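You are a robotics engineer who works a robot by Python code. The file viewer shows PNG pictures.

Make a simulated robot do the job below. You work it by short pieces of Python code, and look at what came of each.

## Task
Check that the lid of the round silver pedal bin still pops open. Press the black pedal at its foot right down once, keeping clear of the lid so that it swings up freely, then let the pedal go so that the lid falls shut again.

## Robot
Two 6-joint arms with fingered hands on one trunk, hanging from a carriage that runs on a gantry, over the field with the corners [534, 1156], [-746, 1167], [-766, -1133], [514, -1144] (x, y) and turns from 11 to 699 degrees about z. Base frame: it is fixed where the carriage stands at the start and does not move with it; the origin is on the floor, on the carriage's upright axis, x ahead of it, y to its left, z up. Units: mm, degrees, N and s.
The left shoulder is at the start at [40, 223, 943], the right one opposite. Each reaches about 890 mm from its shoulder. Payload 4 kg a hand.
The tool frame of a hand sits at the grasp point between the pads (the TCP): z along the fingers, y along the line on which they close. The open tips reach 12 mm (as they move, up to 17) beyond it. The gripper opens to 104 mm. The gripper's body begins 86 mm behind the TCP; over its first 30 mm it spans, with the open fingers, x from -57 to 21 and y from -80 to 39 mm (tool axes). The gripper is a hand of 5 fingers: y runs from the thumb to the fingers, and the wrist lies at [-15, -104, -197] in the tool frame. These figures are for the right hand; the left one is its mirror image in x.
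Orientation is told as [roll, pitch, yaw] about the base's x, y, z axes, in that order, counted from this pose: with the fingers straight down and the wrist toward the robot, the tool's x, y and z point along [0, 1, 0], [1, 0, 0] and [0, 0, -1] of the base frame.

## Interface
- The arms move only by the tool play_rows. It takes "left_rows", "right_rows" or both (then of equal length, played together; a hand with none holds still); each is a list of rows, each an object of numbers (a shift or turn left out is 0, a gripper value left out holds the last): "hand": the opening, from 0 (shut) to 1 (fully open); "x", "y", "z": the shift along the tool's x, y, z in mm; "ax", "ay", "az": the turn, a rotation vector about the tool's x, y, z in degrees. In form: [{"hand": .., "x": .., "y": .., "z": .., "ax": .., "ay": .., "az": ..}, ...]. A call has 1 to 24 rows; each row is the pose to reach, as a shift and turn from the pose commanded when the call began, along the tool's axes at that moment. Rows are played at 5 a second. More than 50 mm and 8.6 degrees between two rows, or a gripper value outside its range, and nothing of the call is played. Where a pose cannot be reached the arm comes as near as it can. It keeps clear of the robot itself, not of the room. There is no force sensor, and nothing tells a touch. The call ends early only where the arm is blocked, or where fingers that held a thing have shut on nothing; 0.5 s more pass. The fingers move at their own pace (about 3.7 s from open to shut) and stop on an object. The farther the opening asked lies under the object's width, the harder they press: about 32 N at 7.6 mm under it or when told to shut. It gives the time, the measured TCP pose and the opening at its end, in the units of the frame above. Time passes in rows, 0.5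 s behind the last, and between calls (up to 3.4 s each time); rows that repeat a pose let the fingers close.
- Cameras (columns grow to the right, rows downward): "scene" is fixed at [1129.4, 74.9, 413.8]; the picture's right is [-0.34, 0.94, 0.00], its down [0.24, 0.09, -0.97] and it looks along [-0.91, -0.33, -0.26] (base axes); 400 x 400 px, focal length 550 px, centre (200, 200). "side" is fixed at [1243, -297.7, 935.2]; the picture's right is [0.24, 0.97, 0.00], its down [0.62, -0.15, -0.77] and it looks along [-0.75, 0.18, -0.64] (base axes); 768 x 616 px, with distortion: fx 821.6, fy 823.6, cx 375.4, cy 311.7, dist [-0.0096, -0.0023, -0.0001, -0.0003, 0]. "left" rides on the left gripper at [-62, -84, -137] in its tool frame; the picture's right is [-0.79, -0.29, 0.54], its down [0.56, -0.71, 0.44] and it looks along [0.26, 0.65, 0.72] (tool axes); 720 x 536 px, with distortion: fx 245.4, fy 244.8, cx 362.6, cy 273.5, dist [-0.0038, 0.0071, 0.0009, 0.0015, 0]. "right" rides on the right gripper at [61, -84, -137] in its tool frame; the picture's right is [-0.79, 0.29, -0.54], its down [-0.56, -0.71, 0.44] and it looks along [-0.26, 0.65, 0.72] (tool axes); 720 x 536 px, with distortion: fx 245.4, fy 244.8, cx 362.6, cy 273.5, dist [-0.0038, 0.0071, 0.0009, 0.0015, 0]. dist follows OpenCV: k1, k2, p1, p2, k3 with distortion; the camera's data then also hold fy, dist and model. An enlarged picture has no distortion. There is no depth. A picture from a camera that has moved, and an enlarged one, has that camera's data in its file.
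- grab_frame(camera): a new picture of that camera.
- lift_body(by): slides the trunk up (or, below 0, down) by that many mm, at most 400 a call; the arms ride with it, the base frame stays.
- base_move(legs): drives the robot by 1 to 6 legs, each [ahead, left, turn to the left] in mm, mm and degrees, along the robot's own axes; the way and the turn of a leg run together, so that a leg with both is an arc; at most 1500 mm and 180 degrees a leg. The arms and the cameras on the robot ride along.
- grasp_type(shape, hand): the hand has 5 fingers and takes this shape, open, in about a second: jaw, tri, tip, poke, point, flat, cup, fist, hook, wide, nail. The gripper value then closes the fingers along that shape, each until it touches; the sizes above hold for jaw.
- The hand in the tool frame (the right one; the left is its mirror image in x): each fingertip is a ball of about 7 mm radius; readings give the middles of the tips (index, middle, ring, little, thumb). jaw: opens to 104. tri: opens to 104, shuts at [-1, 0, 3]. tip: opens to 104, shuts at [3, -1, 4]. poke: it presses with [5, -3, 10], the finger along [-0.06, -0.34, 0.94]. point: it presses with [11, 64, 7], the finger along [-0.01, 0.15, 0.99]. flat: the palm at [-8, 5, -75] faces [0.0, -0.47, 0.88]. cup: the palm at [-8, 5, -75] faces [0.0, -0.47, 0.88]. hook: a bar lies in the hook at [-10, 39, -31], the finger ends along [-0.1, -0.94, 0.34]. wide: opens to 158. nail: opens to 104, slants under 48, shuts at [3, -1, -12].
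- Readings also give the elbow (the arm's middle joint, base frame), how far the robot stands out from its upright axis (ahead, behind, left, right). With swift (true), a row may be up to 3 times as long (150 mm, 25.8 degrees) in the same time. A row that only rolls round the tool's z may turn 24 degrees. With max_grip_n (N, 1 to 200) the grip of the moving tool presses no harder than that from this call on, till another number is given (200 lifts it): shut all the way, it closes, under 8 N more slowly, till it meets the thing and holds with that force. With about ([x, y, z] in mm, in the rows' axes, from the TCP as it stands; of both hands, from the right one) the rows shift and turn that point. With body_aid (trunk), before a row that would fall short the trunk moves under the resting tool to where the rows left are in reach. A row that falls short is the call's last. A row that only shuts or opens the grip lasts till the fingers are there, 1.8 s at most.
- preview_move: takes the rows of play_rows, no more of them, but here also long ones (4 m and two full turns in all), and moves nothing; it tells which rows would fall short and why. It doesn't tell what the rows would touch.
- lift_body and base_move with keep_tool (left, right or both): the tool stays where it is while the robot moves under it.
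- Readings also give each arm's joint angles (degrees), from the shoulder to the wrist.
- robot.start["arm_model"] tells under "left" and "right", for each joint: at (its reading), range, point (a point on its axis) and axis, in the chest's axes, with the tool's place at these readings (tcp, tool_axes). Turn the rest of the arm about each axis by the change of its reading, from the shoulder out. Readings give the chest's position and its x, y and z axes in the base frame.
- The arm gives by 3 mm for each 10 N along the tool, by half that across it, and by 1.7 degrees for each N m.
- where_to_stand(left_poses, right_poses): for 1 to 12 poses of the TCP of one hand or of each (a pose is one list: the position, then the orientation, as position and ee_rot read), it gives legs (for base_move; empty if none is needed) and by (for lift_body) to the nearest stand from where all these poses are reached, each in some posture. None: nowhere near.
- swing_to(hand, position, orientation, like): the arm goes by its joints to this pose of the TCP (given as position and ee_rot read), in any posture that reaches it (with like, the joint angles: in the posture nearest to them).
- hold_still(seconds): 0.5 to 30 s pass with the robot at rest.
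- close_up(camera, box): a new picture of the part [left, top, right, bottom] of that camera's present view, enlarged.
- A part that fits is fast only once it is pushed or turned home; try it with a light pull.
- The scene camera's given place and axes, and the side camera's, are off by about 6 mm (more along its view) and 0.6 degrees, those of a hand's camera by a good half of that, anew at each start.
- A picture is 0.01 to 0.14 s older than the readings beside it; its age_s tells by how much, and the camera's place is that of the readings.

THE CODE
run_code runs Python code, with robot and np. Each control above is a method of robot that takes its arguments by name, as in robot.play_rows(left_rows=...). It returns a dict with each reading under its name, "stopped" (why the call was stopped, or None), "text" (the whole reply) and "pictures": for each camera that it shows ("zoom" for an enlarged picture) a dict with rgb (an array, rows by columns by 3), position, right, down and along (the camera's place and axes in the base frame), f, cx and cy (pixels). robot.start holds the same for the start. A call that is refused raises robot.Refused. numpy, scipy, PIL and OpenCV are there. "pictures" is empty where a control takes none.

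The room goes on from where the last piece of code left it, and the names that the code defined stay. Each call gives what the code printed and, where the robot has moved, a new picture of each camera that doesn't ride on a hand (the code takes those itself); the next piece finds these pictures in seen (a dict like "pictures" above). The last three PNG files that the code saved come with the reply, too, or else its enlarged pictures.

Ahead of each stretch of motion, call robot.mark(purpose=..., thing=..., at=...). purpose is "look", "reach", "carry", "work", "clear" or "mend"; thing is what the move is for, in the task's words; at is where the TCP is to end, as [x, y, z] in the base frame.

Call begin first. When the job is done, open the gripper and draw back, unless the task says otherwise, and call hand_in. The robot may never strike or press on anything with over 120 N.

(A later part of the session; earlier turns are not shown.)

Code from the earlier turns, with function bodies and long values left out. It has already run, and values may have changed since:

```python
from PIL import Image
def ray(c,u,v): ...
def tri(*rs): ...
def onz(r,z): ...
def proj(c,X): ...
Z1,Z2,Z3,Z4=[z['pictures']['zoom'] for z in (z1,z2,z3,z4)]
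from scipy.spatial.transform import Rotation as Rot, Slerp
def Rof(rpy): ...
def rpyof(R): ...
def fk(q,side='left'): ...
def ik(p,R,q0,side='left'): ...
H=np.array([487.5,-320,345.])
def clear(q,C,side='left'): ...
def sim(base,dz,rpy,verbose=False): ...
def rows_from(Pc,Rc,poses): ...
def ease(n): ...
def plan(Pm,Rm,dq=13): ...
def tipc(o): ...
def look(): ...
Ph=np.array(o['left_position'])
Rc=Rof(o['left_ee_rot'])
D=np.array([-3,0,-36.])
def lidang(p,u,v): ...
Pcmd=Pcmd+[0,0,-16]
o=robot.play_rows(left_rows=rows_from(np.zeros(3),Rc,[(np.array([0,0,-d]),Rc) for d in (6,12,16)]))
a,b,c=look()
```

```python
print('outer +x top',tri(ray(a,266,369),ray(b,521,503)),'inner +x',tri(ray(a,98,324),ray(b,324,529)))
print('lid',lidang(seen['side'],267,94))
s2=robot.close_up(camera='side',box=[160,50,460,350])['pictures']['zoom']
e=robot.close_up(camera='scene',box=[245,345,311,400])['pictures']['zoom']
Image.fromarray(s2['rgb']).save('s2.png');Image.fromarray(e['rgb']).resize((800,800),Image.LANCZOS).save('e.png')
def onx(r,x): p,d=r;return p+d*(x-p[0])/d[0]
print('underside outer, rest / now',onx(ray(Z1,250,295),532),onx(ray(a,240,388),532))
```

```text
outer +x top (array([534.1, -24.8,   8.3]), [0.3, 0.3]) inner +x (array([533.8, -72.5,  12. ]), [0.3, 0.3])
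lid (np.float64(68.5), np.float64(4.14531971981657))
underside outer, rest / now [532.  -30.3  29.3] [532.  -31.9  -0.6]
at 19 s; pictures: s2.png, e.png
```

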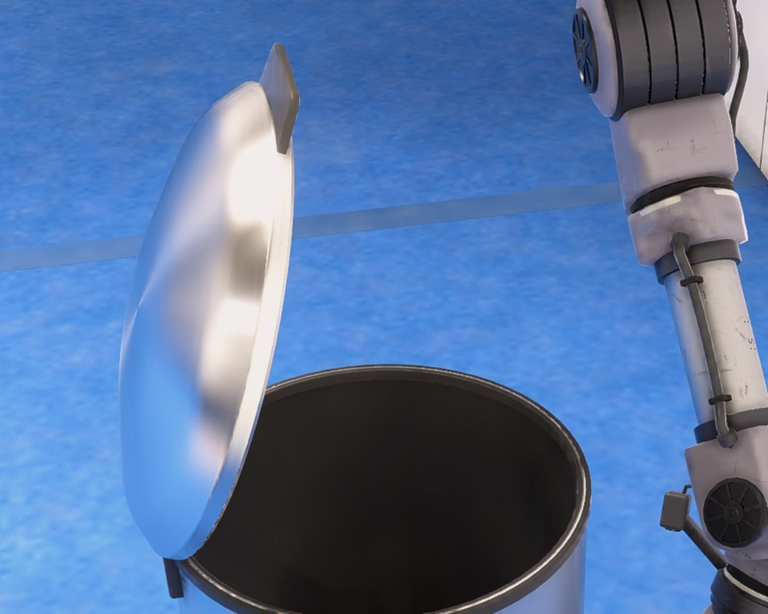

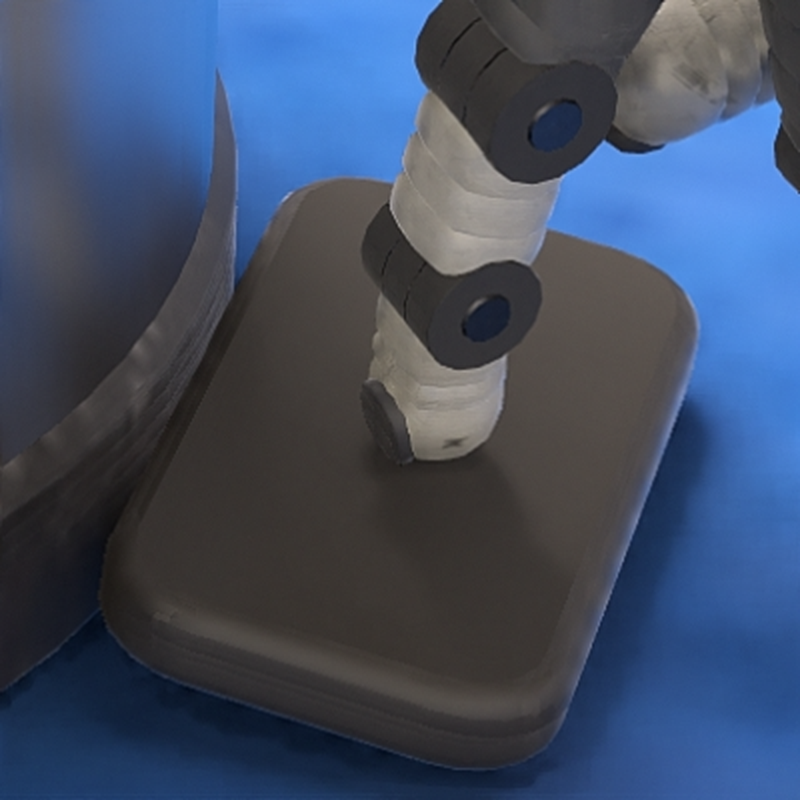

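```python
prev=(a,b,s2)
Pcmd=Pcmd+[0,0,-5]
robot.mark(purpose='work',thing='black pedal of the bin',at=[float(v) for v in Pcmd])
o=robot.play_rows(left_rows=rows_from(np.zeros(3),Rc,[(np.array([0,0,-d]),Rc) for d in (3,5)]))
print(o['text']);print('cmd',Pcmd,'tip',tipc(o))
a,b,c=look()
s3=robot.close_up(camera='side',box=[160,50,460,350])['pictures']['zoom']
Image.fromarray(s3['rgb']).save('c.png')
```

```text
time: 19.5
left_position: [448.6, 10.7, 29.2]
left_ee_rot: [-11.3, 8.4, -42.7]
left_finger_gap: 0.0
left_shape: point
left_fingertips: [[-12.3, 64.0, 0.6], [10.1, -6.4, -57.1], [26.1, -10.3, -63.5], [41.2, -10.7, -66.6], [-18.4, 30.9, -27.2]]
left_joint angles: [-4.7, 5.4, 0.0, 50.6, 51.8, -41.5, -75.8]
left_elbow: [265.9, 35.3, 503.2]
right_position: [752.7, -539.5, 294.0]
right_ee_rot: [0.1, 0.2, 0.0]
right_finger_gap: 103.6
right_shape: jaw
right_fingertips: [[11.0, 58.1, 2.8], [-9.9, 58.2, 4.4], [-31.0, 59.3, -0.3], [-55.1, 55.3, -18.0], [0.1, -59.0, 1.6]]
right_joint angles: [8.1, 7.4, 0.0, 84.3, 7.9, -55.5, -0.9]
right_elbow: [341.8, -485.9, 513.6]
left joints allow a turn about the tool's z of: [20.0, -30.0]
trunk travel left (down, up): [-16.0, 784.0]
robot x, y, heading: [223.3, -223.6, -0.0]
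stands out: [605.0, 94.0, 380.0, 382.0]
chest position: [221.8, -217.1, 843.3]
chest axes: [[1.0, 0.0, -0.0013], [0.0, 1.0, 0.0019], [0.0013, -0.0019, 1.0]]
cmd [449.1   8.7  20.4] tip [487.1 -41.4  21.7]
at 19 s; pictures: scene, side, a.png, b.png, c.png
```

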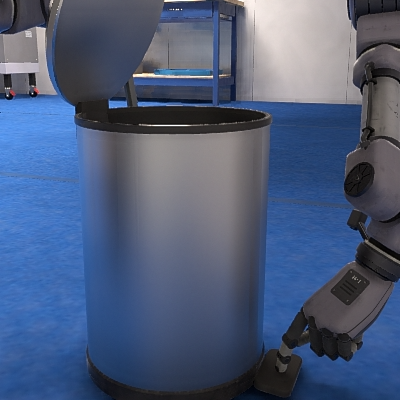

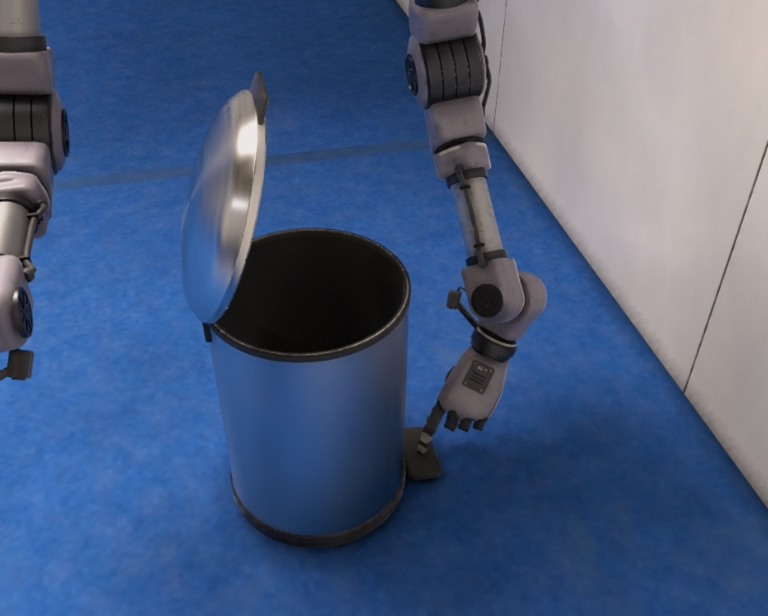

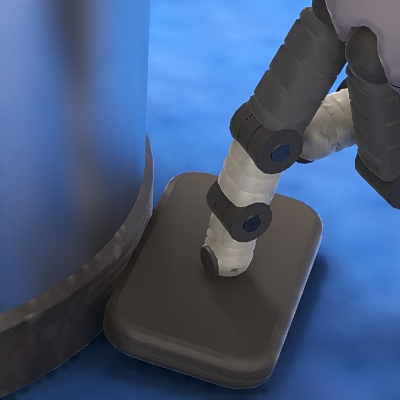

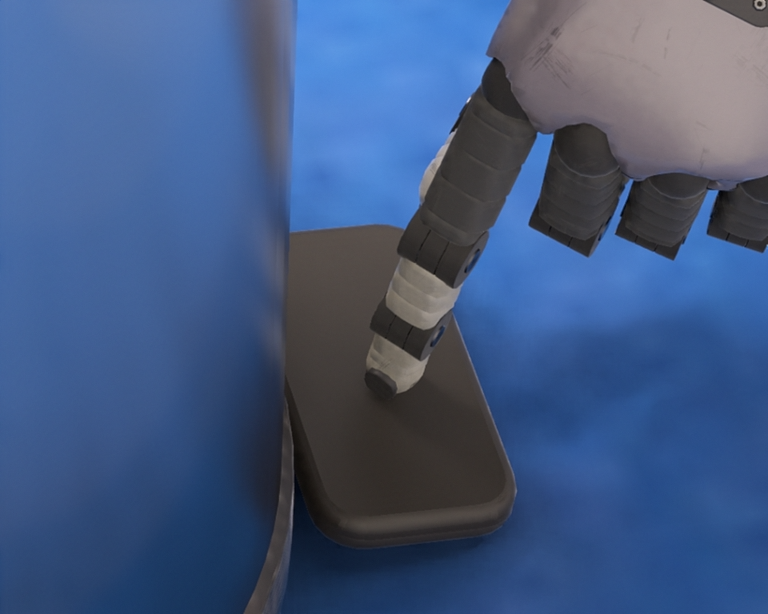

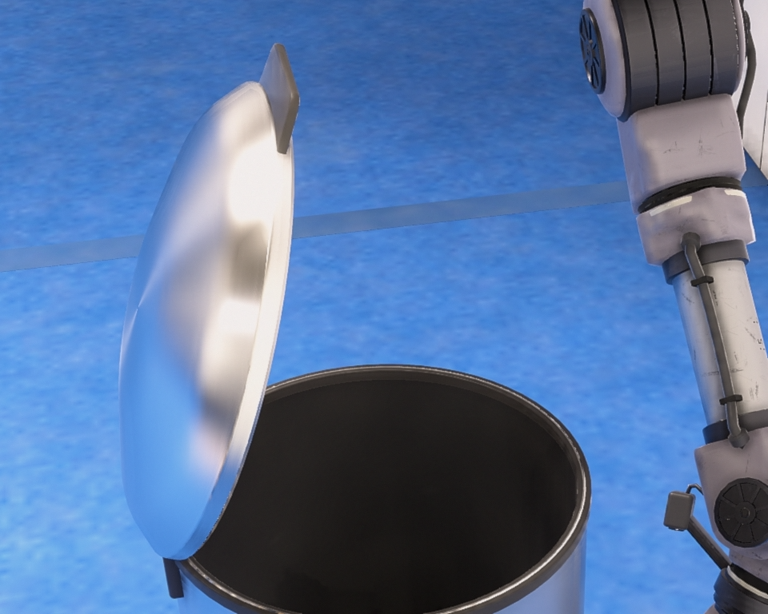

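```python
path=[(0,0,10),(0,0,21),(0,0,33),(0,0,46),(0,2,60),(-4,14,77),(-10,35,95),(-17,60,111),(-22,80,123),(-25,90,129)]
rows=rows_from(np.zeros(3),Rc,[(np.array(p,float),Rc) for p in path])
for r_ in rows[5:]: r_['hand']=1.0
pv=robot.preview_move(left_rows=rows);print(pv['text'])
if 'every row is in reach' in pv['text']:
    robot.mark(purpose='clear',thing='black pedal of the bin',at=[float(v) for v in Pcmd+path[-1]])
    o=robot.play_rows(left_rows=rows);print(o['text'])
a=robot.close_up(camera='scene',box=[230,310,320,400])['pictures']['zoom']
b=robot.close_up(camera='side',box=[190,190,450,400])['pictures']['zoom']
Image.fromarray(a['rgb']).save('a.png');Image.fromarray(b['rgb']).save('b.png')
```

```text
every row is in reach
left fingertips at the last pose, as now bent (base frame): [[464.0, 47.0, 137.0], [442.0, 111.0, 202.0], [452.0, 125.0, 206.0], [462.0, 138.0, 207.0], [444.0, 65.0, 171.0]]
time: 22.0
left_position: [425.6, 96.9, 148.0]
left_ee_rot: [-10.8, 11.9, -42.2]
left_finger_gap: 95.9
left_shape: point
left_fingertips: [[-11.2, 62.8, 0.9], [10.1, -6.4, -57.1], [26.1, -10.3, -63.5], [41.2, -10.7, -66.6], [-18.4, 30.9, -27.2]]
left_joint angles: [-24.9, 19.2, 0.0, 91.2, 47.6, -55.9, -51.2]
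left_elbow: [153.1, 120.5, 539.3]
right_position: [755.0, -544.2, 296.8]
right_ee_rot: [0.0, 0.1, 0.0]
right_finger_gap: 103.6
right_shape: jaw
right_fingertips: [[11.0, 58.1, 2.8], [-9.9, 58.2, 4.4], [-31.0, 59.3, -0.3], [-55.1, 55.3, -18.0], [0.1, -59.0, 1.6]]
right_joint angles: [8.2, 7.5, 0.0, 84.4, 7.9, -55.6, -0.9]
right_elbow: [340.3, -488.6, 509.3]
left joints allow a turn about the tool's z of: [120.0, -210.0]
trunk travel left (down, up): [-16.0, 784.0]
robot x, y, heading: [223.3, -223.7, -0.0]
stands out: [608.0, 138.0, 452.0, 385.0]
chest position: [223.8, -219.9, 844.1]
chest axes: [[1.0, -0.0001, 0.0001], [0.0001, 1.0, 0.0], [-0.0001, 0.0, 1.0]]
at 22 s; pictures: scene, side, a.png, b.png
```

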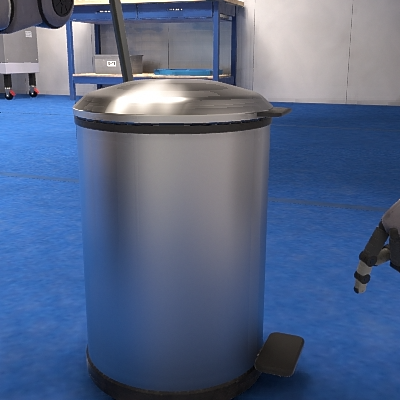

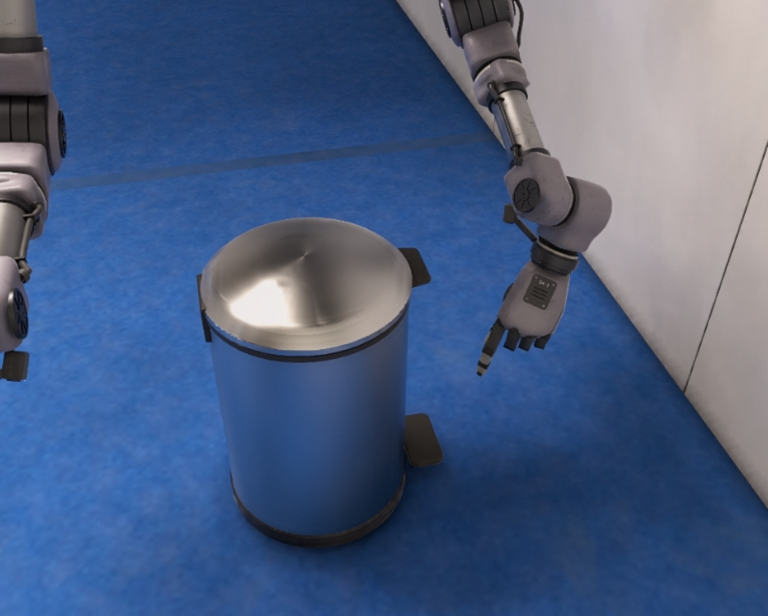

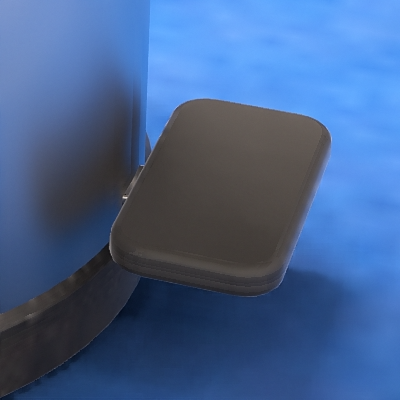

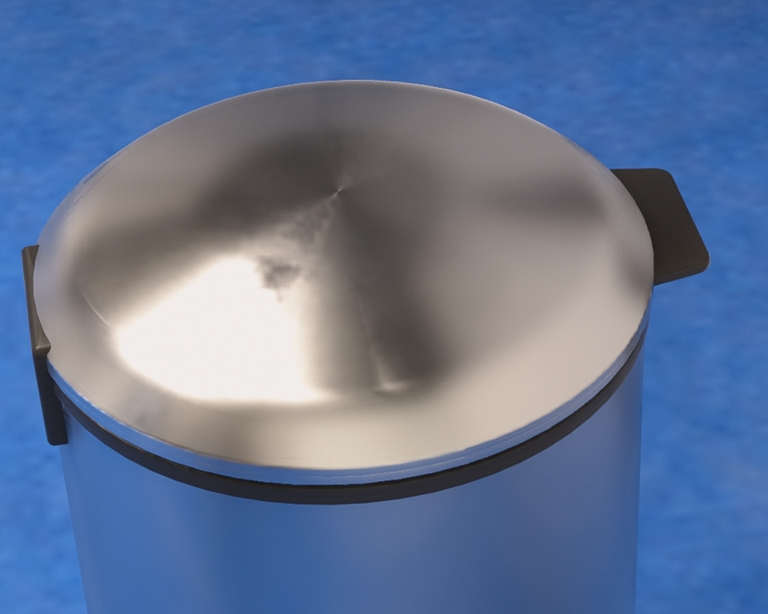

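Request:
hand_in()

```text
Handed in.
```

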